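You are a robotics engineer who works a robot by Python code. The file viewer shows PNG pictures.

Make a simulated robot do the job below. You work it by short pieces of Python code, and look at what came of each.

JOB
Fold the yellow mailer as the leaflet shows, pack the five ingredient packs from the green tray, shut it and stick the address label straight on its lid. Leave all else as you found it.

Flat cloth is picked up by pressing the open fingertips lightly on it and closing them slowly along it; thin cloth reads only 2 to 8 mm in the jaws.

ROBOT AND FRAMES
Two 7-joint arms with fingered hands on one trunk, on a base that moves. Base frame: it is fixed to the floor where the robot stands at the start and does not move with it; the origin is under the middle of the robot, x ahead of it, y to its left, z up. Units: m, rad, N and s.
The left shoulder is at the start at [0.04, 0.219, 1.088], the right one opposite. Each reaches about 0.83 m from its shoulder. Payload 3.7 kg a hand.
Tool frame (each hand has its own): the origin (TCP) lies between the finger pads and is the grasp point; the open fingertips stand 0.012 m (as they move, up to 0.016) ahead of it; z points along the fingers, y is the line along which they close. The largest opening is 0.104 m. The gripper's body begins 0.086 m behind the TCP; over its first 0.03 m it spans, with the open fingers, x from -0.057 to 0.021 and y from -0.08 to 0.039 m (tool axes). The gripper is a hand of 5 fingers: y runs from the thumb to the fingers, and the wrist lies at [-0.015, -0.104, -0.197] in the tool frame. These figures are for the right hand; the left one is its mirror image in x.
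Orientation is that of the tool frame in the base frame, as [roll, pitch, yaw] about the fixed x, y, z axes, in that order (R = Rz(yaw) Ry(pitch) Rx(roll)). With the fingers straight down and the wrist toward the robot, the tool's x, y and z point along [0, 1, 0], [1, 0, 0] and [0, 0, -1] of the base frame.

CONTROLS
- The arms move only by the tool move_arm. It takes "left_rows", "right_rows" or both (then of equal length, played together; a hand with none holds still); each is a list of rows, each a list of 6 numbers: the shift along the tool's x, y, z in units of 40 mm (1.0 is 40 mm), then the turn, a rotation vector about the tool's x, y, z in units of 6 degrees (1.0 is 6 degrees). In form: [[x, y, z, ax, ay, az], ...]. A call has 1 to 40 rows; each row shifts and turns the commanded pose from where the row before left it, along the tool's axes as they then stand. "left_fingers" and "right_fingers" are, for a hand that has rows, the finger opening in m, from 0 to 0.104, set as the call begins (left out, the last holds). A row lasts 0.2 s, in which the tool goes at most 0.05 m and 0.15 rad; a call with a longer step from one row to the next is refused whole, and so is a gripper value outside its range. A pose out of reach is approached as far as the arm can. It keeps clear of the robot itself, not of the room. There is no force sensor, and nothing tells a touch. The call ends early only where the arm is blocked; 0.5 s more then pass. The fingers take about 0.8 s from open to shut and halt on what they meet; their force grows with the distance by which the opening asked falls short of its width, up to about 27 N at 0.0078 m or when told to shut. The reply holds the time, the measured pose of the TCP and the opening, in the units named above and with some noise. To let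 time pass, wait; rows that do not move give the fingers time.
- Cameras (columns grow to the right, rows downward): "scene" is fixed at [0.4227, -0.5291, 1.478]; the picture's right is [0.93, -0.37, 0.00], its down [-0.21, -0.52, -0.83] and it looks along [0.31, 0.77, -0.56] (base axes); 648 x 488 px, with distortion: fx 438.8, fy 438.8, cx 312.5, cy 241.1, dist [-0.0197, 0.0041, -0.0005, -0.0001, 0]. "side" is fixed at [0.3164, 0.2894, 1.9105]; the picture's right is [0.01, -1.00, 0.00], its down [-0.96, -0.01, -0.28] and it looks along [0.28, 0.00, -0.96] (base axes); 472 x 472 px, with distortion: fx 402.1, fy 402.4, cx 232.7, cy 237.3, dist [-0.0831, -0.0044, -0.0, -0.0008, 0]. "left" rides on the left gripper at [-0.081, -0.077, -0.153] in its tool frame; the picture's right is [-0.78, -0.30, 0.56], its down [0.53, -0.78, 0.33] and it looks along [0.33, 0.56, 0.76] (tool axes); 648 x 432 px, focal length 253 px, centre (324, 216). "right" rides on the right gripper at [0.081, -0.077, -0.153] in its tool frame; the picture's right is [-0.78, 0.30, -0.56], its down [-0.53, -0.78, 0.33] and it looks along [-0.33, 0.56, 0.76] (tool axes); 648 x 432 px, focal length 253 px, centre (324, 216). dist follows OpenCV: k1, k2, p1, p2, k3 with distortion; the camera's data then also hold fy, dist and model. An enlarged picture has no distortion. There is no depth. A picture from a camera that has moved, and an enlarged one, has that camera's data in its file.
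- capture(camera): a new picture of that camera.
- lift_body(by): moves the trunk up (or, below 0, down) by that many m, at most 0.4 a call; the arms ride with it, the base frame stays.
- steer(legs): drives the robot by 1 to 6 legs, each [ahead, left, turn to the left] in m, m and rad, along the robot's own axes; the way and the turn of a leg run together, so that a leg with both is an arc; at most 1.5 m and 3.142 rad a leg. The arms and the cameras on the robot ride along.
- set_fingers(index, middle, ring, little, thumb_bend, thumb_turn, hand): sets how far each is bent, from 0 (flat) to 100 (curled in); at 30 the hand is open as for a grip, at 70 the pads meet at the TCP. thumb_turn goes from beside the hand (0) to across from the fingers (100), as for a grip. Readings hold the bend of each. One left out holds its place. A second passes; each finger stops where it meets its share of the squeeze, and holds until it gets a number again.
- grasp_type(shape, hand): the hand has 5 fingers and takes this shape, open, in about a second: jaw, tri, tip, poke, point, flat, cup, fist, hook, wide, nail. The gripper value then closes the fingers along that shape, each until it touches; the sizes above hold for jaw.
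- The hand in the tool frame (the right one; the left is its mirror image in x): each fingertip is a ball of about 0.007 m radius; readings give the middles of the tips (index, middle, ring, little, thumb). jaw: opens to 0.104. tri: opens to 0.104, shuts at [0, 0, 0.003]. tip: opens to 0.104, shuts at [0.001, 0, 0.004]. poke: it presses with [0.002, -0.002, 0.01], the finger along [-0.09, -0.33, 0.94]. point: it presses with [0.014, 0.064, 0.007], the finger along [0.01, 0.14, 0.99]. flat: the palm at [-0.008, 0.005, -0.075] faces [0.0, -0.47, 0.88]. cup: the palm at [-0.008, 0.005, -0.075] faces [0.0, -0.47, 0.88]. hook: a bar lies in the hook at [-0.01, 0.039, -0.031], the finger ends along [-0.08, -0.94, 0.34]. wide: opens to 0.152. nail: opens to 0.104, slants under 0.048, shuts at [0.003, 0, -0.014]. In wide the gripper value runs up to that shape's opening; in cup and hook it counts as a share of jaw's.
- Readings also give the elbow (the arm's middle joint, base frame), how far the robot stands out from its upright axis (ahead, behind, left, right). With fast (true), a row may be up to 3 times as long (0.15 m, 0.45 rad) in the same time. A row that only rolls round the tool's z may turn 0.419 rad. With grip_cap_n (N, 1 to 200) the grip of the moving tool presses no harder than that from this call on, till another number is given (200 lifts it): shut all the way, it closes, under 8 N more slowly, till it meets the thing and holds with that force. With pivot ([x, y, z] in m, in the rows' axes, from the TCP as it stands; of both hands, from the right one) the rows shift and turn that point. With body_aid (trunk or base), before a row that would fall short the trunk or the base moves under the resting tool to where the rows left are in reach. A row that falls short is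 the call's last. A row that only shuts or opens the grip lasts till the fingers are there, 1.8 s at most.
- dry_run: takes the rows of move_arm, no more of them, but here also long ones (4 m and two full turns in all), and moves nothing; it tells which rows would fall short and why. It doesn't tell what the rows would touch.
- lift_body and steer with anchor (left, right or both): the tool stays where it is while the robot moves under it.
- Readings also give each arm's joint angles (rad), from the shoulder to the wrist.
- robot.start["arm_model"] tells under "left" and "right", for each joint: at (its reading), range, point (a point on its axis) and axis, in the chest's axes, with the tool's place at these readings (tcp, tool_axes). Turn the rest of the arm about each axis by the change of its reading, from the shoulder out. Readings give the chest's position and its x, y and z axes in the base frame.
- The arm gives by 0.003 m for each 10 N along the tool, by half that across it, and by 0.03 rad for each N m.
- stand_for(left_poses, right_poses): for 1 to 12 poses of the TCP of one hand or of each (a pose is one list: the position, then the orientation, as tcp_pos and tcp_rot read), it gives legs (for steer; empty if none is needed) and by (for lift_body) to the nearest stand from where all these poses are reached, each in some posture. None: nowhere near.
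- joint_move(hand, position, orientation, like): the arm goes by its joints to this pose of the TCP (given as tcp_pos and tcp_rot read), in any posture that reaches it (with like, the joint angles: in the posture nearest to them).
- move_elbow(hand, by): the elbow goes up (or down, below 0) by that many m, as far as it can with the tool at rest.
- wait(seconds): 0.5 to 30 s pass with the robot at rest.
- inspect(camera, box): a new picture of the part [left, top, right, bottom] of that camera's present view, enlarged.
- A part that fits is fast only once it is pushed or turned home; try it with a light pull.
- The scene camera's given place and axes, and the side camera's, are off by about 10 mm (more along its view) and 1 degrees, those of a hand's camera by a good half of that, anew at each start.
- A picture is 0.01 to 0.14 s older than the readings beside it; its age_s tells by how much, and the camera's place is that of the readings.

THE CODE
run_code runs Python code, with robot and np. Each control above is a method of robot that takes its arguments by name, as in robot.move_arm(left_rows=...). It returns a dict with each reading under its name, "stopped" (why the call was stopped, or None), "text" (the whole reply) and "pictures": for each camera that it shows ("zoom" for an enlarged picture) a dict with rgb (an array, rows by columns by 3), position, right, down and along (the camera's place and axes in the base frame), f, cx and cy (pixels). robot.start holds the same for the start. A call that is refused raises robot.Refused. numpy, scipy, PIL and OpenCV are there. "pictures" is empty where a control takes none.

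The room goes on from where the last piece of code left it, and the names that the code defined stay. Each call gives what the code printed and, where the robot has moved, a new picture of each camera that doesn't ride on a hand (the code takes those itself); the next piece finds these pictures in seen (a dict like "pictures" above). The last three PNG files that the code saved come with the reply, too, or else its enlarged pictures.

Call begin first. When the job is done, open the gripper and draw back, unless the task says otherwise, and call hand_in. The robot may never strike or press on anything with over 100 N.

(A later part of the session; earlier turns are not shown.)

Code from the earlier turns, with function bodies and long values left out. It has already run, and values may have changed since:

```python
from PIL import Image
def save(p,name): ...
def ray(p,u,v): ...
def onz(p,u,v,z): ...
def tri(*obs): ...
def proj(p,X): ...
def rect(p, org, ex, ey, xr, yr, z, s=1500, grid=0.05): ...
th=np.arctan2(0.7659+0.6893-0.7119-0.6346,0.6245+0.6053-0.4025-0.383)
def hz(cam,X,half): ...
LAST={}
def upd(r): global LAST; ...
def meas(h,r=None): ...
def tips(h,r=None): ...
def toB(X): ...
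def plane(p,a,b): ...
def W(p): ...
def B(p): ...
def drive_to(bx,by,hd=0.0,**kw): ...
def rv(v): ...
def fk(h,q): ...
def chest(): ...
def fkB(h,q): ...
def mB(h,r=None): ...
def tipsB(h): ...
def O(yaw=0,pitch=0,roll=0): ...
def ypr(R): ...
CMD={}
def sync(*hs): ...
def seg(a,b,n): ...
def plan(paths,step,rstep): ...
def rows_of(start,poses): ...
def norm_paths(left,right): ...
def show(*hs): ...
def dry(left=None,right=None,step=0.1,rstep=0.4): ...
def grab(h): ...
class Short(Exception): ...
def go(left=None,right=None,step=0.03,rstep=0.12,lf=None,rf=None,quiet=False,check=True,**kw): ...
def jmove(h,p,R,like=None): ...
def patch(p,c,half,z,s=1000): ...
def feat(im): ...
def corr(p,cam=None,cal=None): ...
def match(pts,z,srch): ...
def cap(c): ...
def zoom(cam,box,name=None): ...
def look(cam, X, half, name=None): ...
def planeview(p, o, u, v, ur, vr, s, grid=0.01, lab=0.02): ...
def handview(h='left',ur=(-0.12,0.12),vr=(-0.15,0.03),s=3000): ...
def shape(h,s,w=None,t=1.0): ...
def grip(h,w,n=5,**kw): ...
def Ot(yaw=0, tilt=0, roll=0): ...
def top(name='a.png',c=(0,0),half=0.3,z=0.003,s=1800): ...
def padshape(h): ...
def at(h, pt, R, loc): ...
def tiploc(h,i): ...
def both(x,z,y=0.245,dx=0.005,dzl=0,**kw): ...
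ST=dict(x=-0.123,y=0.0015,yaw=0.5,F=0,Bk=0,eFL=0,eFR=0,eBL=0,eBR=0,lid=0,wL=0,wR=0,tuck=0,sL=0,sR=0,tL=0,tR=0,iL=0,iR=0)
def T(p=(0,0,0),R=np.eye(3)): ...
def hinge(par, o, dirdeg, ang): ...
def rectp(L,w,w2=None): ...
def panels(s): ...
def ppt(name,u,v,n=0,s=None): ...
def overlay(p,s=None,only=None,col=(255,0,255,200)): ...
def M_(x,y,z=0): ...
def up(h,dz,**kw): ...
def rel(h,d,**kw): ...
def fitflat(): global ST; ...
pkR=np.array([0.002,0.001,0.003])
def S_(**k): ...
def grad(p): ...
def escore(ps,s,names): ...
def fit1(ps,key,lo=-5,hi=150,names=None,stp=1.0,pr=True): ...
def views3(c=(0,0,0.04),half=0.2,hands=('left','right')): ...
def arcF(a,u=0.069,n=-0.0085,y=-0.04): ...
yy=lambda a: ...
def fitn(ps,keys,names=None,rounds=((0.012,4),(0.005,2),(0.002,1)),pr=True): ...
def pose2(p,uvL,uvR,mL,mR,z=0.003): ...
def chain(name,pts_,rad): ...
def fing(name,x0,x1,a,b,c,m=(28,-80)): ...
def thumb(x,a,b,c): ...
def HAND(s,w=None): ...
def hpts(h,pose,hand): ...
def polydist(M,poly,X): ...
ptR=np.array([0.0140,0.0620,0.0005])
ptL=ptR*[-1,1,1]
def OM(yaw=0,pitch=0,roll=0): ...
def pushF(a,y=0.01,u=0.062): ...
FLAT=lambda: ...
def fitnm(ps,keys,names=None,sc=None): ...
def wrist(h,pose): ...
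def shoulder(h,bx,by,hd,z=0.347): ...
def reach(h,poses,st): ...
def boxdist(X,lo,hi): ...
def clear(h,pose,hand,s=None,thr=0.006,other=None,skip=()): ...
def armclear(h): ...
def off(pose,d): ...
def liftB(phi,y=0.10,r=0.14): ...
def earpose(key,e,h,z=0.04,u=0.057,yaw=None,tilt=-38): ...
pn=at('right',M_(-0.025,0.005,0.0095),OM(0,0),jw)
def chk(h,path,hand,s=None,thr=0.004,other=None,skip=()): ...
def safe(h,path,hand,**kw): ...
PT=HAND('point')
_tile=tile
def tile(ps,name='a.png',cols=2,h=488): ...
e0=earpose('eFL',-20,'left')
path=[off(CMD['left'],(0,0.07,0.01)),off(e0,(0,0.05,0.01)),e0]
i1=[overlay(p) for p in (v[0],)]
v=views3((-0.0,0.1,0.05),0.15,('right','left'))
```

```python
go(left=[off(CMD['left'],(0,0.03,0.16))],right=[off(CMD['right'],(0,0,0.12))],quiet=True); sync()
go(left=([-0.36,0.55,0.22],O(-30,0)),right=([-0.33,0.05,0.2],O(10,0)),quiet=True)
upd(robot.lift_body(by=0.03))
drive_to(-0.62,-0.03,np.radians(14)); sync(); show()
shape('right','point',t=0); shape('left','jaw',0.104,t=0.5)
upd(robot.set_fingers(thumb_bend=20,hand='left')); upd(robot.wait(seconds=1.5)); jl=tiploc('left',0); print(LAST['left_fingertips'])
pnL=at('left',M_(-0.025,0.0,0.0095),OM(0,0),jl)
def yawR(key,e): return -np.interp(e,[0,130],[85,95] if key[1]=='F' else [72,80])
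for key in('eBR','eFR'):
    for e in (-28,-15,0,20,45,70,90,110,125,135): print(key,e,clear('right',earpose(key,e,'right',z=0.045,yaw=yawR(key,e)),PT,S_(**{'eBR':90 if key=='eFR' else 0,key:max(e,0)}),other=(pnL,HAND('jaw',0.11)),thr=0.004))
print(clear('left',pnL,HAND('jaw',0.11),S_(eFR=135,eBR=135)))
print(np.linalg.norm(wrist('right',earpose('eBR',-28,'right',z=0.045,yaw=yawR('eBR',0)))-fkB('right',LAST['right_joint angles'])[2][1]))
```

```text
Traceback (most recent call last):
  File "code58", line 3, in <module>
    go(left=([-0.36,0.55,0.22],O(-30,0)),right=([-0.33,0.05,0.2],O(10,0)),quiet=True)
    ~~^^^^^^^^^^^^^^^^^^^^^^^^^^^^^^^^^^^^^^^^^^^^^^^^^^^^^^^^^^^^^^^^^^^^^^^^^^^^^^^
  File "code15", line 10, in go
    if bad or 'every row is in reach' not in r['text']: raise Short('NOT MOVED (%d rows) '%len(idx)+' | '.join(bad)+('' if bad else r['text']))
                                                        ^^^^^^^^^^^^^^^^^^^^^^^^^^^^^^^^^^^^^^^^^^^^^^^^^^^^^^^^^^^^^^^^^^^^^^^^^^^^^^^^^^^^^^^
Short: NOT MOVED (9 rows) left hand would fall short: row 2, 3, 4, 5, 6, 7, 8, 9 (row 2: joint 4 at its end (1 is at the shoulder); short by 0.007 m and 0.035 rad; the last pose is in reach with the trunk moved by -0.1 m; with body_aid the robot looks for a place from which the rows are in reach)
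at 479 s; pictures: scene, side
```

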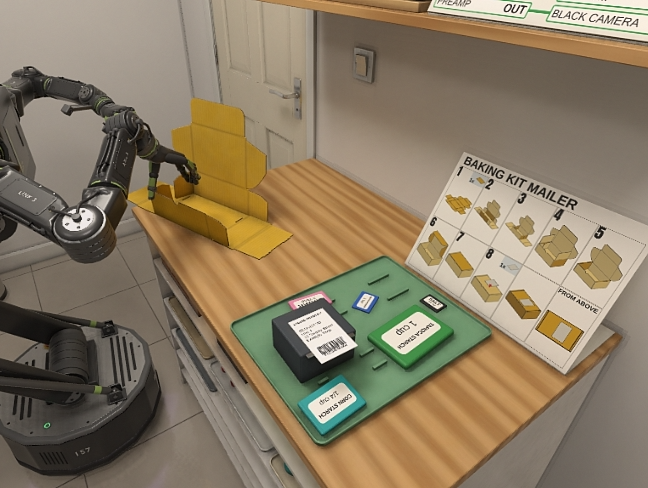

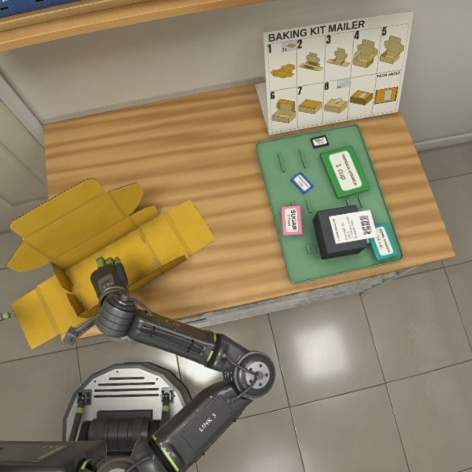

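```python
def rob(): 
    x,y,h=LAST['robot x, y, heading']; return B([x,y,0])[:2],np.degrees(h-th)
def RP(h,fx=0.40,fy=0.2,z=0.22,yaw=20):
    (bx,by),hd=rob(); g=1 if h=='left' else -1
    return (np.array([bx,by,z])+rv([0,0,np.radians(hd)])@np.array([fx,g*fy,0]),O(hd-g*yaw,0))
upd(robot.steer(legs=[[-0.2,0,0]])); upd(robot.lift_body(by=0.03)); sync(); show()
go(left=RP('left'),right=RP('right'))
drive_to(-0.8,-0.03,np.radians(14)); sync()
shape('right','point',t=0); shape('left','jaw',0.104,t=0.5)
upd(robot.set_fingers(thumb_bend=20,hand='left')); upd(robot.wait(seconds=1.5)); jl=tiploc('left',0); print(LAST['left_fingertips'])
pnL=at('left',M_(-0.025,0.0,0.0095),OM(0,0),jl)
def yawR(key,e): return -np.interp(e,[0,130],[85,95] if key[1]=='F' else [72,80])
for key in('eBR','eFR'):
    for e in (-28,-15,0,20,45,70,90,110,125,135): print(key,e,clear('right',earpose(key,e,'right',z=0.045,yaw=yawR(key,e)),PT,S_(**{'eBR':90 if key=='eFR' else 0,key:max(e,0)}),other=(pnL,HAND('jaw',0.11)),thr=0.004))
print(clear('left',pnL,HAND('jaw',0.11),S_(eFR=135,eBR=135)))
print(reach('right',[earpose('eBR',-28,'right',z=0.045,yaw=yawR('eBR',0))],(-0.62,-0.03,14,0.317)))
```

```text
left p [-0.4365  0.4332  0.2042] ypr [-75.9 -38.    0.1] err mm [0. 0. 0.] deg [0. 0. 0.] w 0.096 q [ 1.39  1.44 -1.47  2.37  2.22 -0.3  -0.76]
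right p [-0.4156  0.1619  0.1546] ypr [19.2  0.2  0. ] err mm [0. 0. 0.] deg [0. 0. 0.] w 0.1121 q [ 1.15  0.9  -0.94  2.2   1.13 -1.44  0.64]
left p [-0.3856  0.5052  0.2205] ypr [-30.5  -0.2   0.1] err mm [ 0.2 -2.2  0.5] deg [-0.  -0.2  0.1] w 0.096 q [ 1.82  1.18 -1.44  2.31  1.41 -1.32  0.84]
right p [-0.4593  0.1138  0.222 ] ypr [9.4 0.1 0.1] err mm [ 0.1 -0.4  2. ] deg [ 0.1  0.2 -0. ] w 0.1121 q [ 1.26  1.06 -0.8   2.3   1.32 -1.6   0.76]
robot at [-0.804  -0.0257] 13.86894058361551
[[-0.0059, 0.0575, 0.0034], [0.0116, 0.0584, 0.0043], [0.0284, 0.0599, 0.0], [0.0426, 0.0566, -0.0189], [0.0012, -0.0664, -0.0003]]
eBR -28 
eBR -15 
eBR 0 idx1/eBR:-5
eBR 20 idxT/eBR:0
eBR 45 idxT/eBR:0
eBR 70 idxT/eBR:0
eBR 90 idxT/eBR:0
eBR 110 idxT/eBR:0
eBR 125 idxT/eBR:0
eBR 135 idxT/eBR:0
eFR -28 
eFR -15 
eFR 0 idx2/eFR:-1
eFR 20 idxT/eFR:0
eFR 45 idxT/eFR:0
eFR 70 idxT/eFR:0
eFR 90 idxT/eFR:0
eFR 110 idxT/eFR:0
eFR 125 idxT/eFR:0
eFR 135 idxT/eFR:0 ring1/eBR:1 mid1/eBR:3
idxT/base:-1 midT/base:-1 idxT/table:1 midT/table:1 lit0/F:3 ringT/base:3 thT/table:3 palm0/F:5 ringT/table:5
[0.619 0.619]
at 497 s; pictures: scene, side
```

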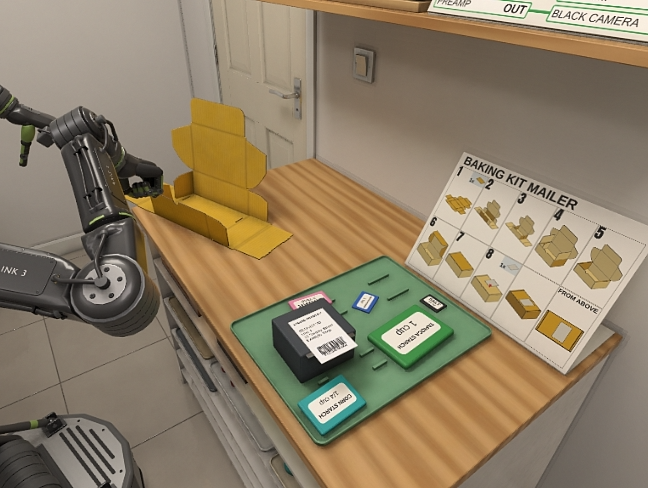

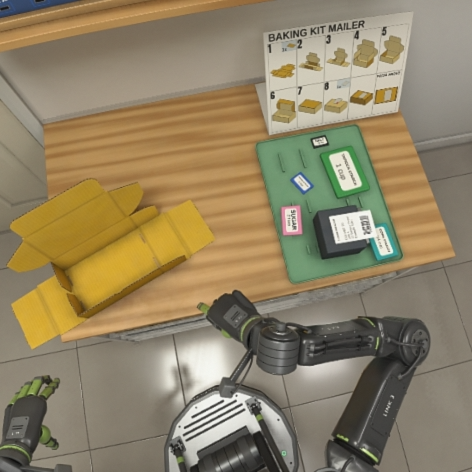

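```python
armclear('right'); upd(robot.move_elbow(hand='right',by=0.15)); armclear('right'); show('right')
for tl in(-38,-28):
  Ls=[earpose('eBR',e,'right',z=0.045,yaw=yawR('eBR',e),tilt=tl) for e in (-28,0,45,90,130)]
  print(wrist('right',Ls[0]))
  for st in [(-0.61,0.05,25,0.317),(-0.61,0.0,25,0.27),(-0.61,0.05,32,0.29),(-0.61,0.0,32,0.29)]: print(tl,st,reach('right',Ls,st),reach('left',[pnL],st))
```

```text
right elbow [-0.481 -0.451  0.28 ] wrist [-0.438 -0.195  0.418] {}
right elbow [-0.531 -0.473  0.425] wrist [-0.438 -0.194  0.418] {}
right p [-0.3613 -0.1231  0.2195] ypr [34.   0.3  0.1] err mm [ 0.   0.9 -2.3] deg [-0.1  0.1  0. ] w 0.0 q [ 2.4   1.12 -2.12  2.3   1.5  -1.05  0.86]
[ 0.0518 -0.2156  0.0964]
-38 (-0.61, 0.05, 25, 0.317) [0.509 0.581] [0.386 0.386]
-38 (-0.61, 0.0, 25, 0.27) [0.486 0.56 ] [0.358 0.358]
-38 (-0.61, 0.05, 32, 0.29) [0.481 0.555] [0.4 0.4]
-38 (-0.61, 0.0, 32, 0.29) [0.475 0.548] [0.384 0.384]
[ 0.0515 -0.2024  0.1394]
-28 (-0.61, 0.05, 25, 0.317) [0.49  0.564] [0.386 0.386]
-28 (-0.61, 0.0, 25, 0.27) [0.472 0.547] [0.358 0.358]
-28 (-0.61, 0.05, 32, 0.29) [0.463 0.539] [0.4 0.4]
-28 (-0.61, 0.0, 32, 0.29) [0.458 0.533] [0.384 0.384]
at 499 s; pictures: scene, side
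```

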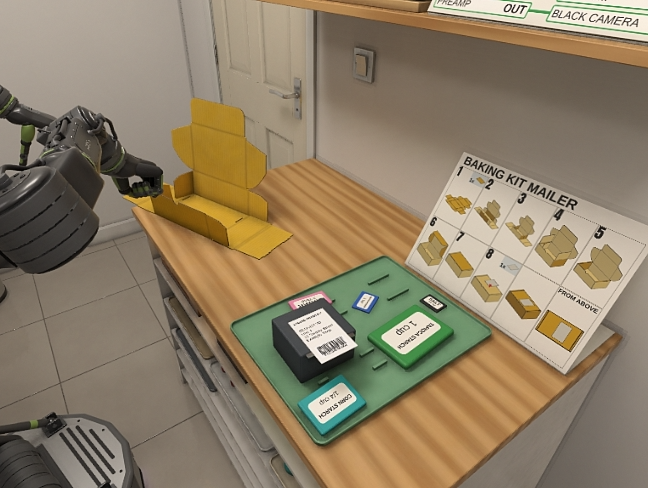

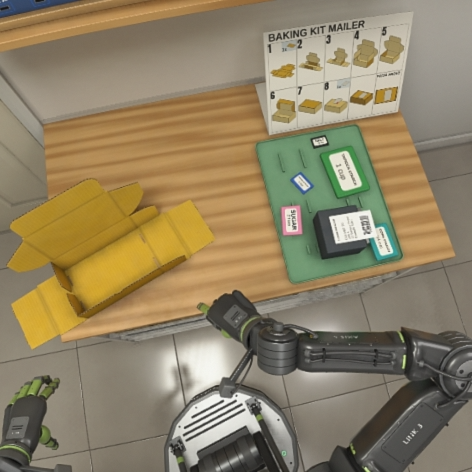

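```python
sync(); drive_to(-0.615,0.03,np.radians(28)); sync(); armclear('right')
JW=HAND('jaw',0.11)
ER=lambda k,e: earpose(k,e,'right',z=0.045,yaw=yawR(k,e),tilt=-30)
e0=ER('eBR',-28)
safe('right',[off(e0,(-0.06,-0.08,0.12))],PT); armclear('right')
safe('left',[off(pnL,(0,0,0.13))],JW,other=(CMD['right'],PT)); armclear('left')
go(left=off(pnL,(0,0,0.012)),step=0.015,quiet=True); go(left=off(pnL,(0,0,-0.009)),step=0.005); print(tipsB('left'))
safe('right',[off(e0,(0,-0.05,0.03)),e0],PT); armclear('right')
for e in (0,45,90,130): print(clear('right',ER('eBR',e),PT,S_(eBR=e),other=(pnL,JW)))
tile([overlay(p) for p in views3((0.0,-0.08,0.05),0.17,('right','left'))])
```

```text
robot at [-0.6137  0.0308] 28.651251697990748
right elbow [-0.24  -0.336  0.425] wrist [-0.219 -0.043  0.417] {}
right p [ 0.0007 -0.1146  0.1313] ypr [ 91.  -29.9  -0.3] err mm [-1.9 -2.  -1.1] deg [-0.1 -0.2 -0.1] w 0.0 q [ 1.65  1.39 -1.88  1.24  2.88 -1.2  -1.66]
right elbow [-0.257 -0.381  0.312] wrist [ 0.02  -0.305  0.249] {}
left p [-0.2249  0.1329  0.1439] ypr [18.8  0.  -0.2] err mm [-1.7 -0.4  1. ] deg [-0.2 -0.  -0.2] w 0.1094 q [ 1.72  0.09 -1.59  1.96  1.06 -1.6   1.71]
left elbow [-0.404  0.396  0.358] wrist [-0.326  0.113  0.341] {}
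left p [-0.2235  0.1328  0.0127] ypr [18.8 -1.7 -0.1] err mm [-0.3 -0.4  8.8] deg [ 0.5 -1.6 -0.2] w 0.1094 q [ 1.49  0.05 -1.86  1.91  0.73 -1.47  1.84]
[[-0.1671  0.1457  0.011 ]
 [-0.1719  0.1632  0.0108]
 [-0.1759  0.179   0.0144]
 [-0.1842  0.1912  0.0332]
 [-0.2867  0.1126  0.011 ]]
right p [ 0.0311 -0.0204  0.0106] ypr [ 91.  -29.9  -0.3] err mm [-2.3 -3.  -1.8] deg [-0.1 -0.2 -0.1] w 0.0 q [ 0.97  1.03 -1.21  0.98  2.67 -1.09 -1.71]
right elbow [-0.213 -0.306  0.218] wrist [ 0.05  -0.212  0.128] {'table': 0.067, 'tray': 0.097, 'holder': 0.098}
idx1/eBR:-6
idxT/eBR:0
idxT/eBR:0
idxT/eBR:0
at 513 s; pictures: scene, side, a.png
```

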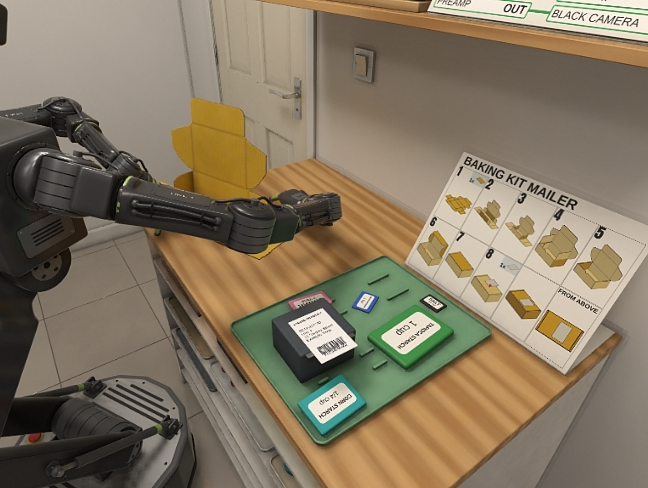

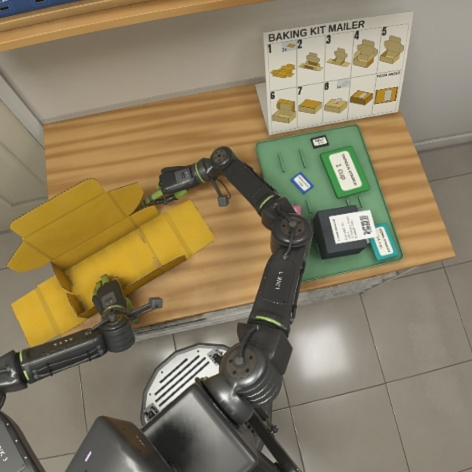

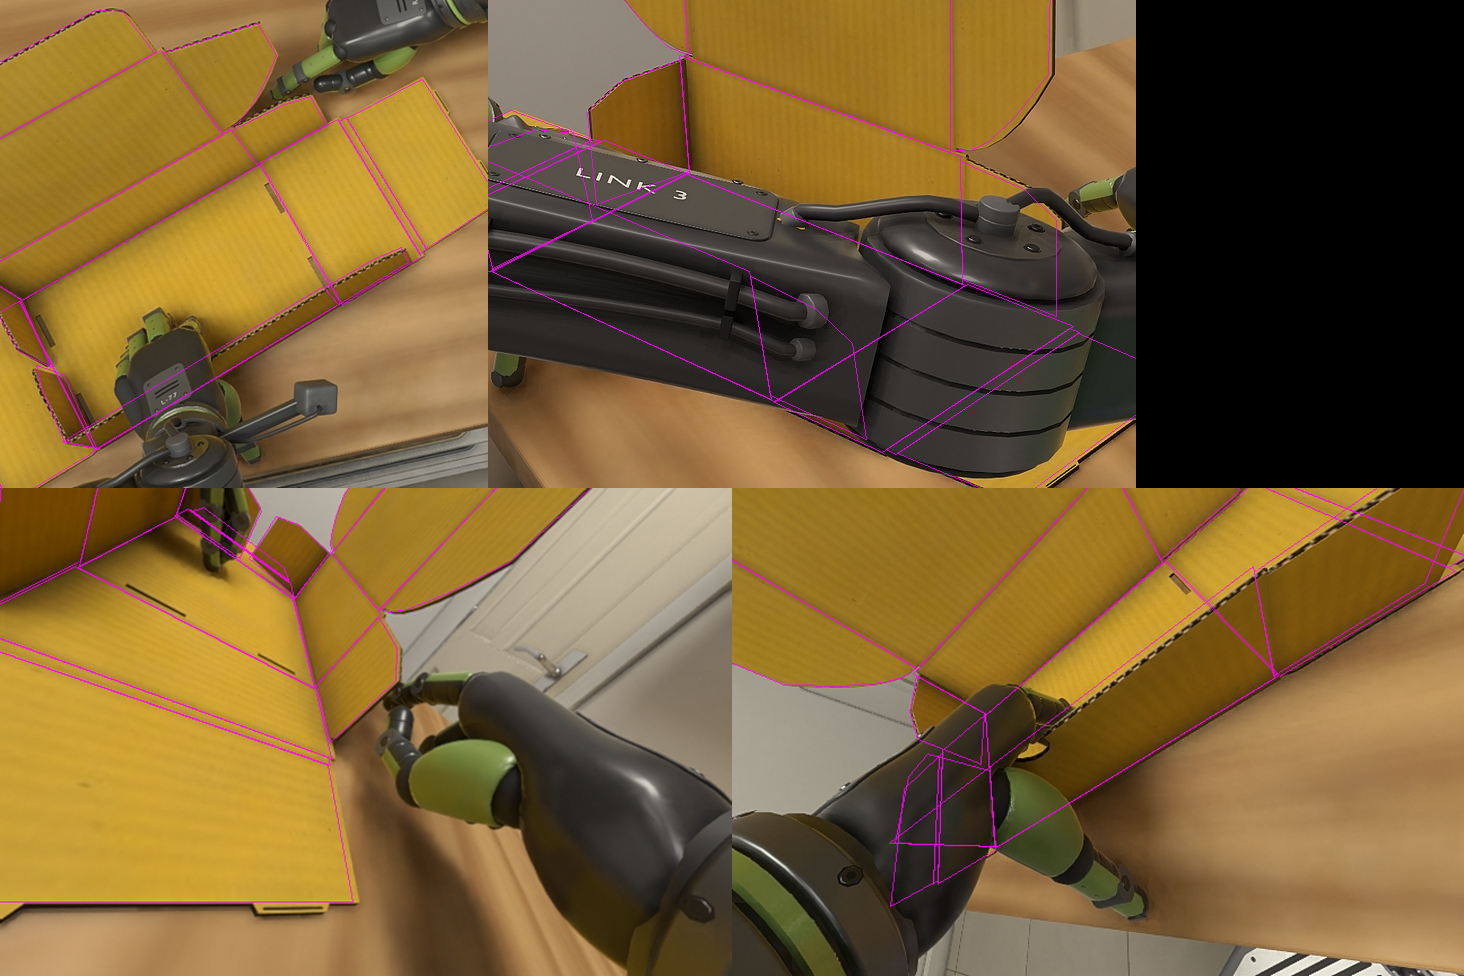

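```python
go(right=[ER('eBR',e) for e in list(range(-21,131,7))+[130]],step=0.008); armclear('right')
v=views3((0.03,-0.1,0.05),0.15,('right','left'))
fit1(v,'eBR',100,150); i1=[overlay(p) for p in (v[0],)]
go(right=[ER('eBR',e) for e in range(123,55,-7)],step=0.01,quiet=True)
v=views3((0.03,-0.1,0.05),0.15,('right','left'))
fit1(v,'eBR',50,130); fitnm(v,['x','y','yaw','Bk','F'])
e0=ER('eFR',-22)
path=[off(CMD['right'],(0,-0.07,0.01)),off(e0,(0,-0.05,0.01)),e0]
print(chk('right',path,PT,other=(pnL,JW)))
r=dry(right=path+[ER('eFR',e) for e in range(-10,131,14)])
tile(i1+[overlay(v[0])])
```

```text
right p [-0.0639  0.027   0.0188] ypr [ 98.7 -30.1   0.1] err mm [-1.2 -3.5 -1.7] deg [ 0.1  0.1 -0.2] w 0.0958 q [ 0.67  1.1  -0.88  1.44  2.43 -0.96 -1.52]
right elbow [-0.246 -0.338  0.197] wrist [-0.02  -0.16   0.136] {'table': 0.075, 'holder': 0.059}
eBR 130.0 score 666 median 330
eBR 85.0 score 831 median 191
{'x': -0.1431, 'y': 0.1538, 'yaw': 19.2, 'Bk': 84.2, 'F': 89.0} 9483
True
every row is in reach
right fingertips at the last pose, as now bent (base frame): [[0.55, 0.543, 0.866], [0.624, 0.487, 0.882], [0.638, 0.492, 0.885], [0.65, 0.498, 0.888], [0.572, 0.508, 0.874]]
at 520 s; pictures: scene, side, a.png
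```

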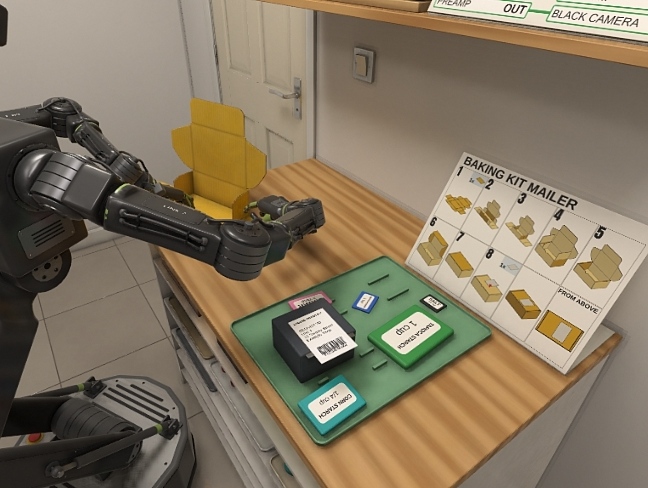

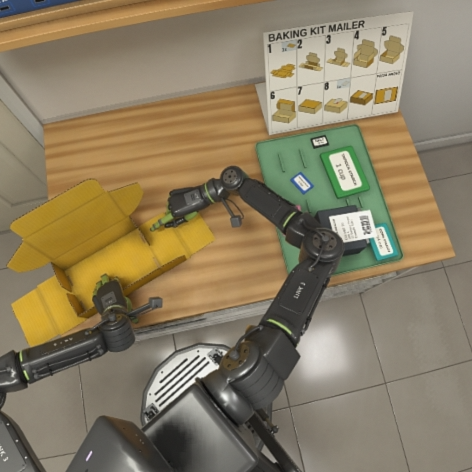

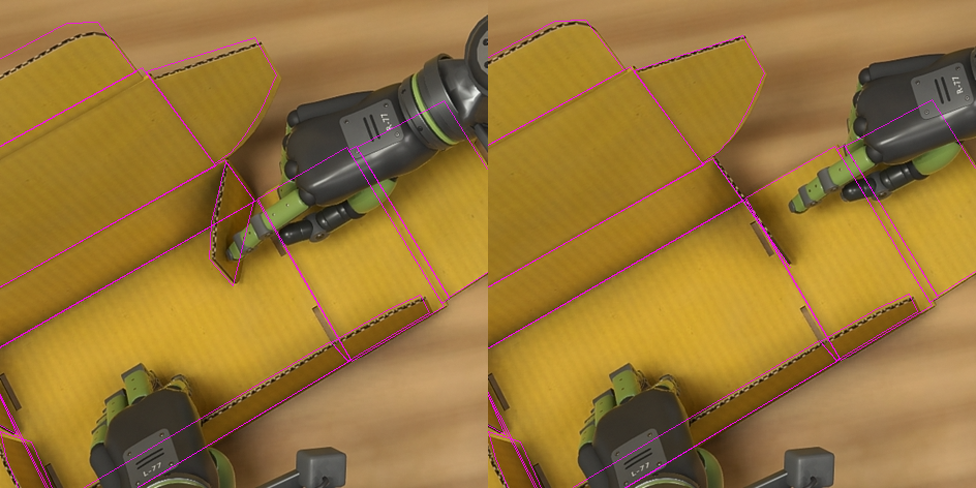

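```python
upd(robot.move_elbow(hand='right',by=0.08)); armclear('right'); show('right')
go(right=[ER('eBR',e) for e in list(range(70,131,10))+[136]],step=0.01,quiet=True)
go(right=[ER('eBR',e) for e in range(123,55,-10)],step=0.012,quiet=True); armclear('right')
path=[off(CMD['right'],(0,-0.07,0.01)),off(e0,(0,-0.05,0.01)),e0]
go(right=path[0],quiet=True); armclear('right')
go(right=path[1:]); armclear('right')
go(right=[ER('eFR',e) for e in list(range(-15,131,7))+[131]],step=0.008); armclear('right')
v=views3((0.0,-0.1,0.05),0.15,('right',))
fit1(v,'eFR',100,150); i1=[overlay(p) for p in (v[0],)]
go(right=[ER('eFR',e) for e in range(123,55,-7)],step=0.01,quiet=True)
go(right=off(CMD['right'],(0,-0.04,0.02)),quiet=True)
v=views3((0.0,-0.1,0.05),0.15,('right','left'))
fit1(v,'eFR',50,130);fit1(v,'eBR',50,130); fitnm(v,['x','y','yaw','Bk','F'])
tile(i1+[overlay(v[0]),overlay(v[2])],cols=3)
```

```text
right elbow [-0.244 -0.363  0.252] wrist [-0.012 -0.224  0.136] {'table': 0.075, 'tray': 0.095, 'holder': 0.085}
right p [-0.0438 -0.0356  0.0181] ypr [ 94.7 -29.8  -0.1] err mm [-2.5 -3.5 -2. ] deg [-0.2 -0.1 -0.1] w 0.0002 q [ 1.01  1.27 -1.41  1.38  2.83 -0.95 -1.79]
right elbow [-0.253 -0.362  0.229] wrist [-0.013 -0.221  0.137] {'table': 0.076, 'tray': 0.097, 'holder': 0.069}
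right elbow [-0.259 -0.369  0.233] wrist [ 0.011 -0.288  0.149] {'table': 0.088, 'tray': 0.077, 'holder': 0.062}
right p [-0.1627 -0.0915  0.0145] ypr [104.2 -29.7   0.1] err mm [-1.2 -3.2 -0.9] deg [-0.3 -0.   0. ] w 0.0 q [-0.35  1.24  0.07  1.71  2.44 -1.14 -1.66]
right elbow [-0.342 -0.418  0.211] wrist [-0.101 -0.271  0.134] {'table': 0.073, 'tray': 0.068, 'holder': 0.031}
right p [-0.107   0.0165  0.0143] ypr [114.  -30.1  -0.1] err mm [-0.7 -2.4 -2.5] deg [ 0.1 -0.1 -0.2] w 0.0 q [ 0.46  0.91 -0.43  1.42  2.13 -1.38 -1.47]
right elbow [-0.263 -0.312  0.139] wrist [-0.016 -0.153  0.134] {'table': 0.073, 'tray': 0.063, 'holder': 0.06}
eFR 132.0 score 647 median 252
eFR 88.0 score 691 median 336
eBR 92.0 score 594 median 187
{'x': -0.1424, 'y': 0.1543, 'yaw': 19.1, 'Bk': 82.4, 'F': 89.8} 9075
at 539 s; pictures: scene, side, a.png
```

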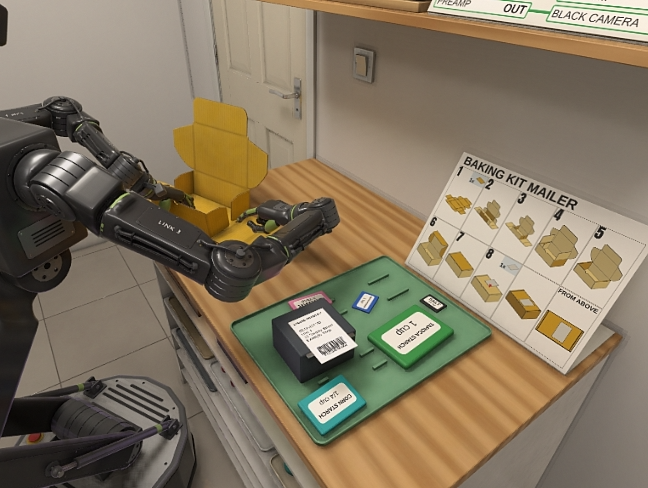

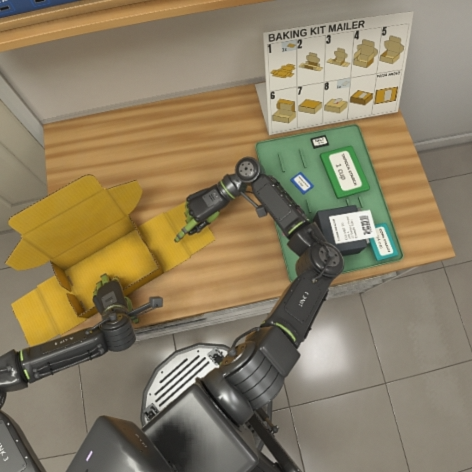

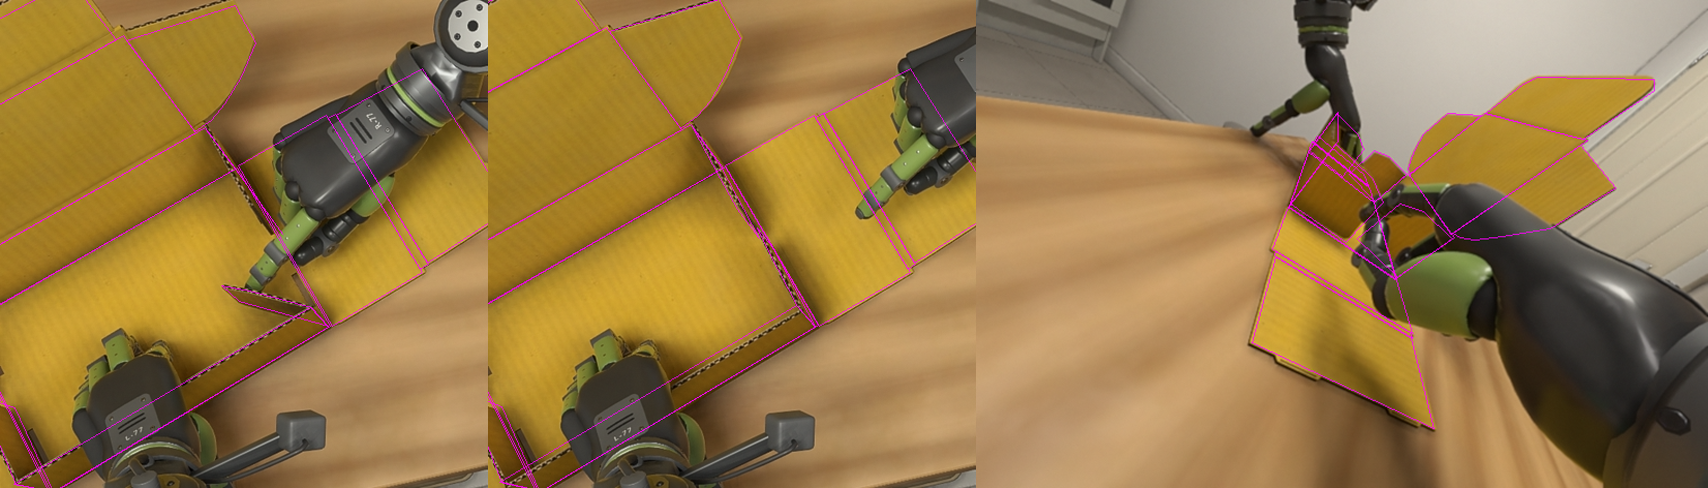

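```python
armclear('right')
go(right=off(CMD['right'],(-0.02,0,0.15)),left=off(CMD['left'],(0,0,0.13)),quiet=True); armclear('right'); sync()
upd(robot.move_elbow(hand='right',by=0.1)); armclear('right'); sync()
upd(robot.steer(legs=[[-0.2,0,0]])); sync(); show()
go(left=RP('left',fy=0.22),right=RP('right',fy=0.22)); armclear('right')
drive_to(-0.85,0.28,np.radians(3)); sync()
v=views3((0.02,0.0,0.08),0.27,())
fitnm(v,['x','y','yaw','Bk','F','lid']); fitn(v,['eFL','eBL','eFR','eBR','wL','wR'],rounds=((0,3),(0,1)))
tile([overlay(p) for p in v],h=700)
```

```text
right elbow [-0.28  -0.361  0.175] wrist [-0.003 -0.264  0.153] {'table': 0.092, 'tray': 0.086, 'holder': 0.035}
right elbow [-0.282 -0.395  0.243] wrist [-0.023 -0.27   0.304] {'holder': 0.073}
right elbow [-0.285 -0.405  0.322] wrist [-0.024 -0.271  0.305] {}
left p [-0.3996  0.0386  0.1352] ypr [19.3 -0.   0.1] err mm [0. 0. 0.] deg [0. 0. 0.] w 0.1096 q [ 1.69  0.08 -1.64  1.96  1.02 -1.57  1.74]
right p [-0.2763 -0.1896  0.1867] ypr [109.2 -29.9  -0. ] err mm [0. 0. 0.] deg [0. 0. 0.] w 0.0 q [ 1.64  1.5  -1.7   1.55  2.75 -1.35 -1.55]
left p [-0.548   0.3231  0.2198] ypr [ 8.9 -0.1 -0.2] err mm [-1.4  1.5 -0.2] deg [-0.2 -0.1  0.2] w 0.1096 q [ 1.83  1.28 -1.48  2.31  1.43 -1.28  0.75]
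right p [-0.3361 -0.0643  0.219 ] ypr [48.4 -0.2  0.1] err mm [-0.8  0.1 -1. ] deg [ 0.2 -0.1 -0.3] w 0.0 q [ 1.86  1.24 -1.52  2.31  1.42 -1.27  0.78]
right elbow [-0.405 -0.441  0.359] wrist [-0.393 -0.153  0.416] {}
robot at [-0.8435  0.2836] 2.295193121972884
{'x': -0.1428, 'y': 0.155, 'yaw': 19.4, 'Bk': 82.1, 'F': 88.2, 'lid': -0.4} 10960
{'eFL': 90.3, 'eBL': 88.7, 'eFR': 88.0, 'eBR': 90.7, 'wL': 12.0, 'wR': -0.7}
at 554 s; pictures: scene, side, a.png
```

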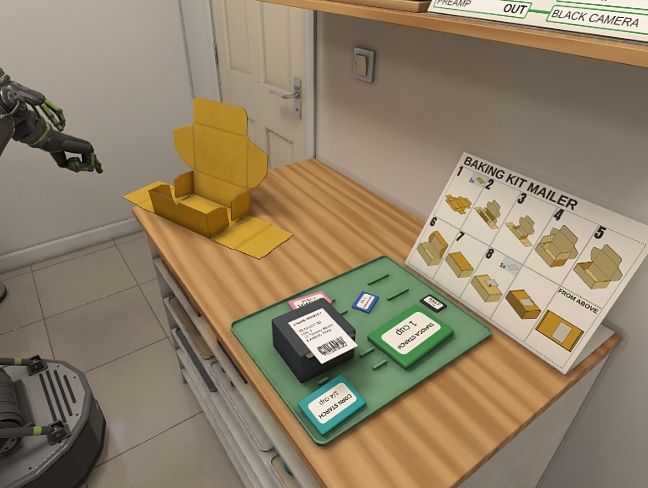

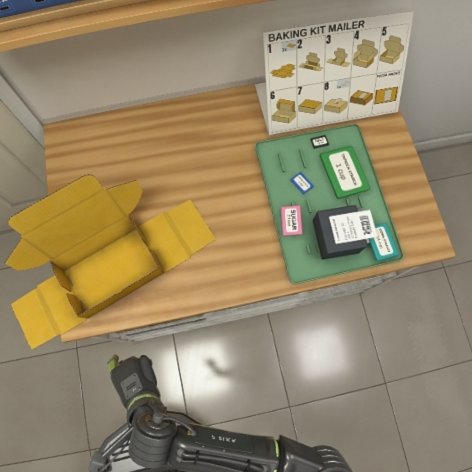

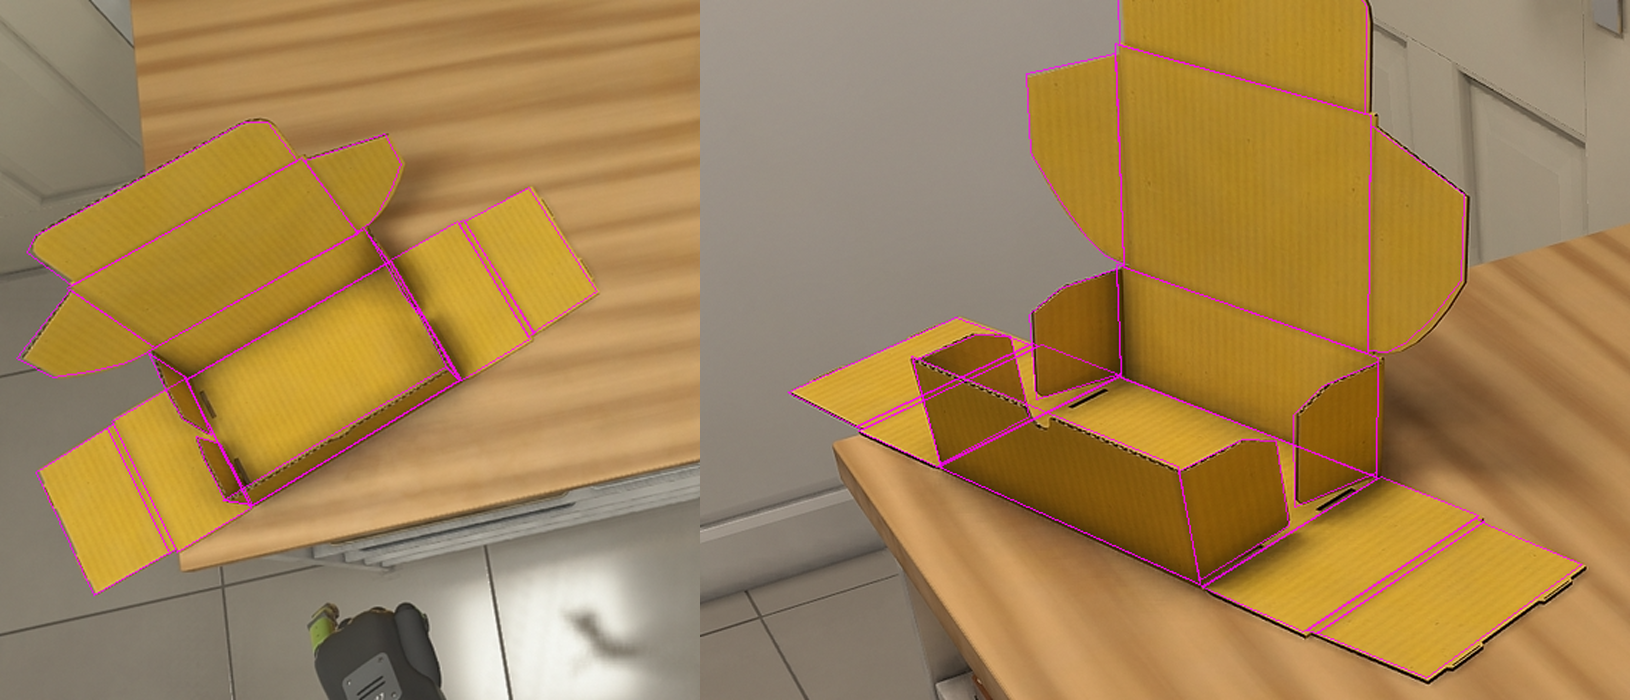

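```python
drive_to(-0.72,0.29,np.radians(3)); sync()
shape('right','poke',t=0); shape('left','point',t=1.5); PK=HAND('poke')
def SS(sd_,s,c): return S_(**{'s'+sd_:s,'t'+sd_:min(c,90),'i'+sd_:c-min(c,90)})
def sidept(sd_,s,c,u,x=-0.012,n=-0.0085): return ppt('i'+sd_,u,(-x if sd_=='L' else x),n,SS(sd_,s,c))
def sideP(sd_,s,c,u=0.058):
    h='left' if sd_=='L' else 'right'; g=1 if sd_=='L' else -1
    return at(h,sidept(sd_,s,c,u),OM(-g*83,np.interp(s+c,[40,100,180],[-52,-42,-12])),ptL if g>0 else ptR)
pinR=at('right',M_(-0.003,-0.005,0.001),OM(0,-5),pkR)
print(clear('right',pinR,PK,skip=('idxT','idx2')))
for s,c in [(-14,0),(0,0),(20,5),(45,10),(70,10),(90,10),(90,30),(90,60),(90,90)]:
    print(s,c,clear('left',sideP('L',s,c),PT,SS('L',max(s,0),c),other=(pinR,PK),thr=0.008),'|',clear('right',pinR,PK,SS('L',max(s,0),c),skip=('idxT','idx2'),thr=0.01))
safe('right',[off(pinR,(0,0,0.12)),off(pinR,(0,0,0.02))],PK,skip=('idxT','idx2'),quiet=True)
go(right=pinR,step=0.006); armclear('right')
p0=sideP('L',-14,0)
safe('left',[off(p0,(0,0.07,0.12)),off(p0,(0,0.07,0)),p0],PT); armclear('left')
```

```text
robot at [-0.7197  0.2926] 2.4097846809990453

-14 0  | 
0 0 idx1/iL:-8 | 
20 5 idx2/iL:0 | 
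45 10 idxT/iL:0 | 
70 10 idxT/iL:0 | 
90 10 idxT/iL:0 | 
90 30 idxT/iL:0 | camB/iL:3
90 60 idxT/iL:0 | 
90 90 idxT/iL:0 | 
right p [-0.1433  0.148   0.0139] ypr [19.4 -5.6  0.1] err mm [ 1.2  1.  10. ] deg [ 0.3 -0.5  0. ] w 0.0 q [ 1.38  0.79 -1.71  1.68  0.79 -0.77  0.96]
right elbow [-0.431 -0.131  0.278] wrist [-0.255  0.091  0.2  ] {}
left p [-0.2468  0.4378 -0.0909] ypr [-64.1 -51.9   0.4] err mm [-1.7  0.1 -0.3] deg [ 0.2 -0.2 -0.2] w 0.0 q [ 0.29  0.52 -0.5   1.13  2.4  -1.02 -1.96]
left elbow [-0.599  0.663  0.063] wrist [-0.329  0.64  -0.05 ] {}
at 570 s; pictures: scene, side
```

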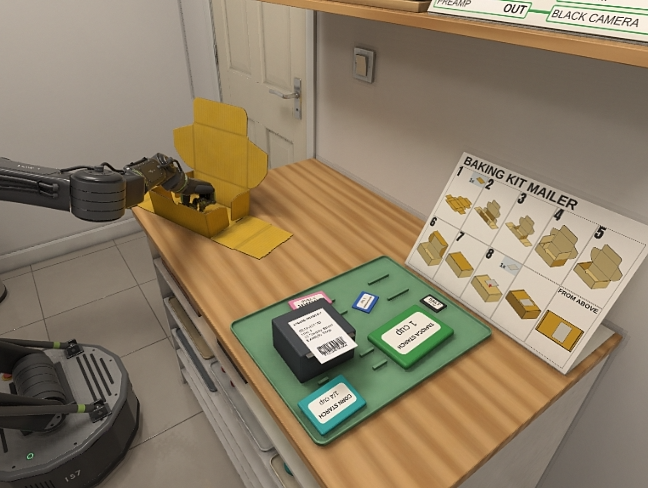

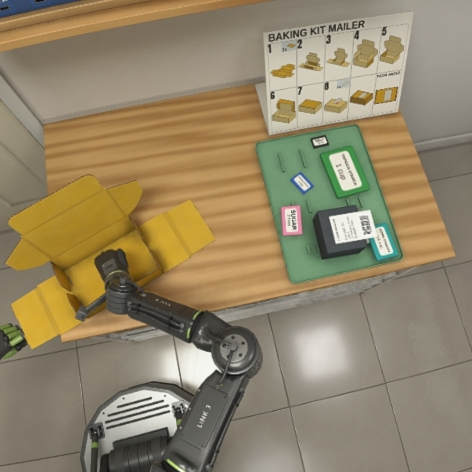

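```python
go(right=off(pinR,(0,0,0.015)),quiet=True)
pinR=at('right',M_(-0.003,-0.005,0.001),OM(15,-5),pkR)
print([clear('right',pinR,PK,SS('L',90,c),skip=('idxT','idx2'),thr=0.012) for c in (10,30,50,70,90)])
go(right=off(pinR,(0,0,0.015)),quiet=True); go(right=pinR,step=0.006)
go(left=[sideP('L',s,np.interp(s,[0,40],[0,10])) for s in range(-10,91,5)],step=0.012); armclear('left')
ST.update(SS('L',88,10))
v=views3((0.0,0.1,0.07),0.17,('right','left'))
fitn(v,['sL','tL'],rounds=((0,4),(0,2),(0,1)))
tile([overlay(p) for p in v])
```

```text
['idx1/base:11', 'idx1/base:11', 'idx1/base:11', 'idx1/base:11', 'idx1/base:11']
right p [-0.1432  0.148   0.012 ] ypr [34.1 -5.7  0.2] err mm [0.7 1.1 8.1] deg [ 0.6 -0.5 -0.2] w 0.0 q [ 1.42  0.81 -1.77  1.6   1.11 -0.56  0.5 ]
left p [-0.2019  0.3093  0.1067] ypr [-63.9 -42.3  -0.1] err mm [-0.6 -0.9 -0.2] deg [-0.3 -0.1 -0.3] w 0.0962 q [ 0.87  0.68 -1.06  1.7   1.9  -0.4  -0.86]
left elbow [-0.495  0.702  0.17 ] wrist [-0.281  0.502  0.183] {}
{'sL': 90.7, 'tL': 11.3}
at 583 s; pictures: scene, side, a.png
```

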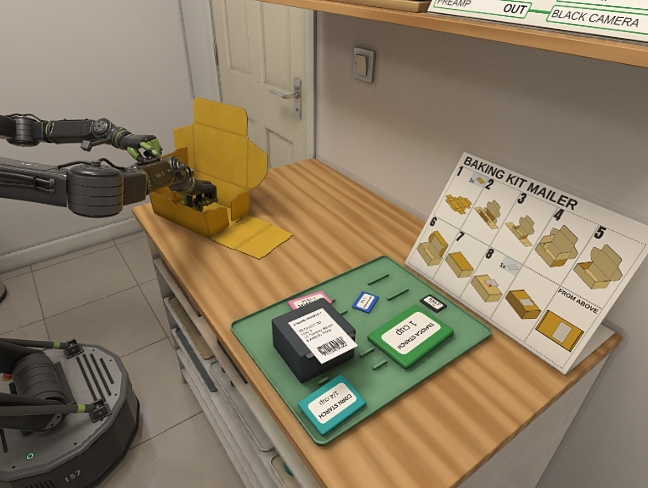

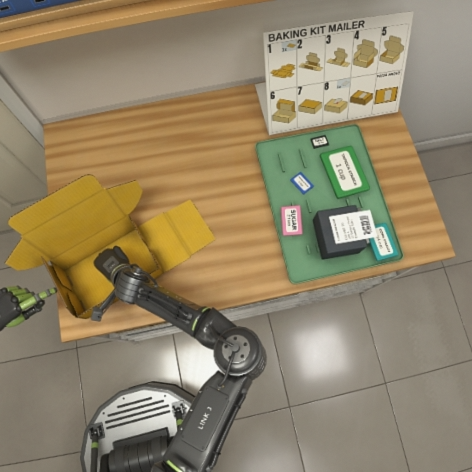

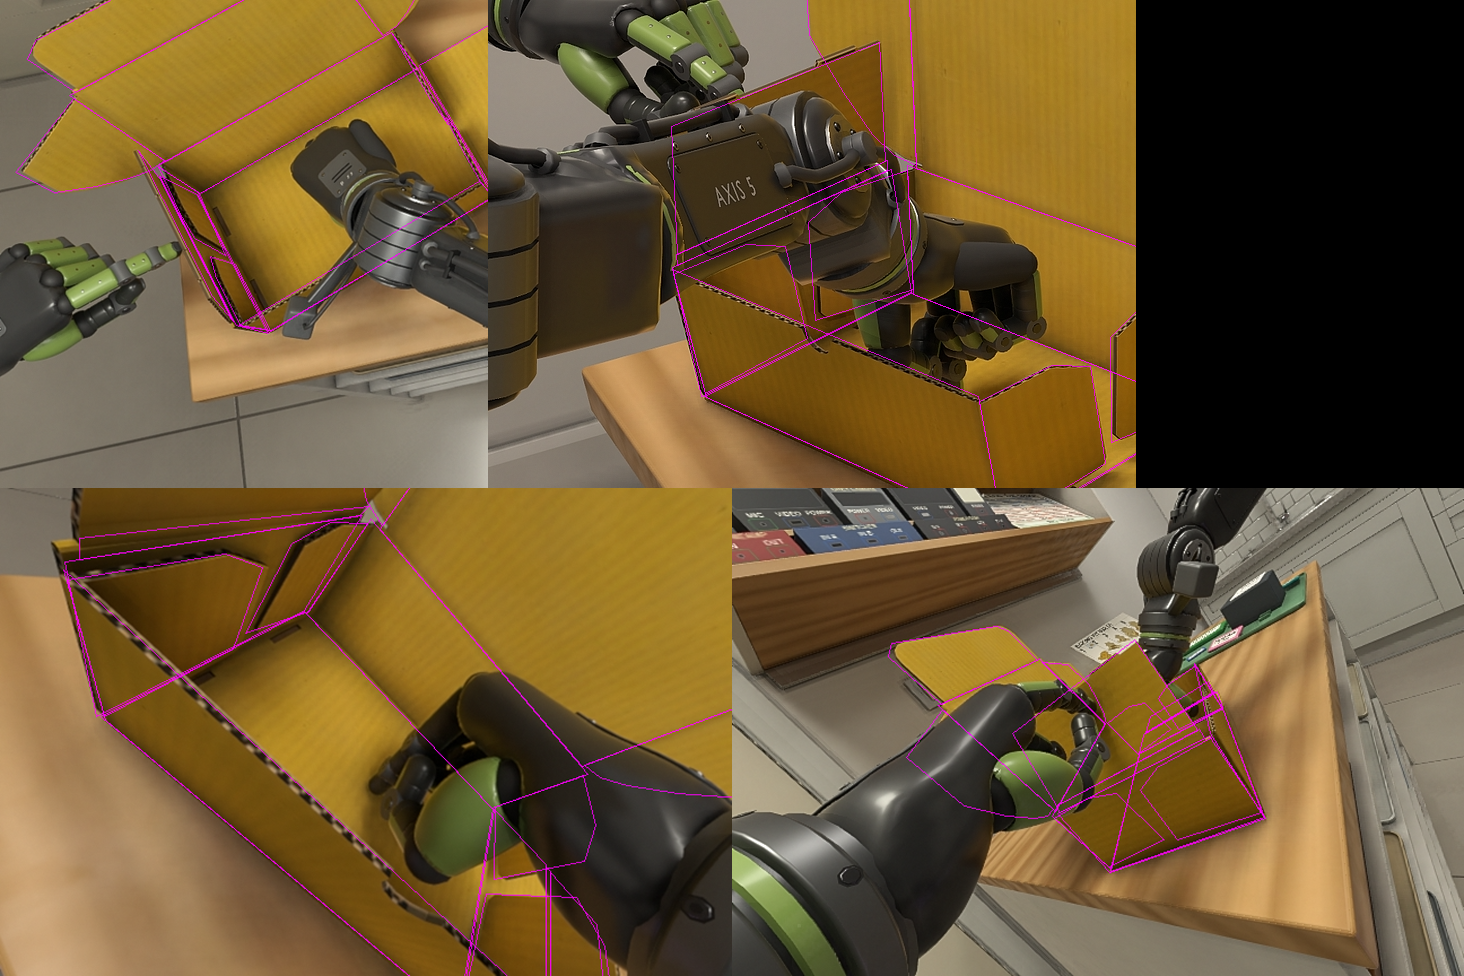

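```python
go(left=[sideP('L',90,c) for c in range(15,51,5)],step=0.008)
ST.update(SS('L',90,50))
v=views3((0.0,0.1,0.07),0.15,('right','left')); i1=[overlay(p) for p in (v[0],v[2])]
go(left=[sideP('L',90,c) for c in range(55,91,5)],step=0.008)
ST.update(SS('L',90,88))
v=views3((0.0,0.1,0.07),0.15,('right','left'))
tile(i1+[overlay(p) for p in (v[0],v[2],v[3])]+[look('left',M_(-0.07,0.118,0.08),0.03)])
```

```text
left p [-0.1936  0.279   0.1039] ypr [-63.7 -26.8   0.2] err mm [-2.  -0.3  0.8] deg [ 0.2 -0.1  0.1] w 0.0962 q [ 1.2   0.59 -1.36  1.65  1.52 -0.5  -0.29]
left p [-0.1883  0.2643  0.0796] ypr [-63.6 -12.   -0.1] err mm [-1.2 -0.2  1. ] deg [-0.  0.  0.] w 0.0962 q [ 1.32  0.44 -1.44  1.51  1.45 -0.72 -0.15]
at 587 s; pictures: scene, side, a.png
```

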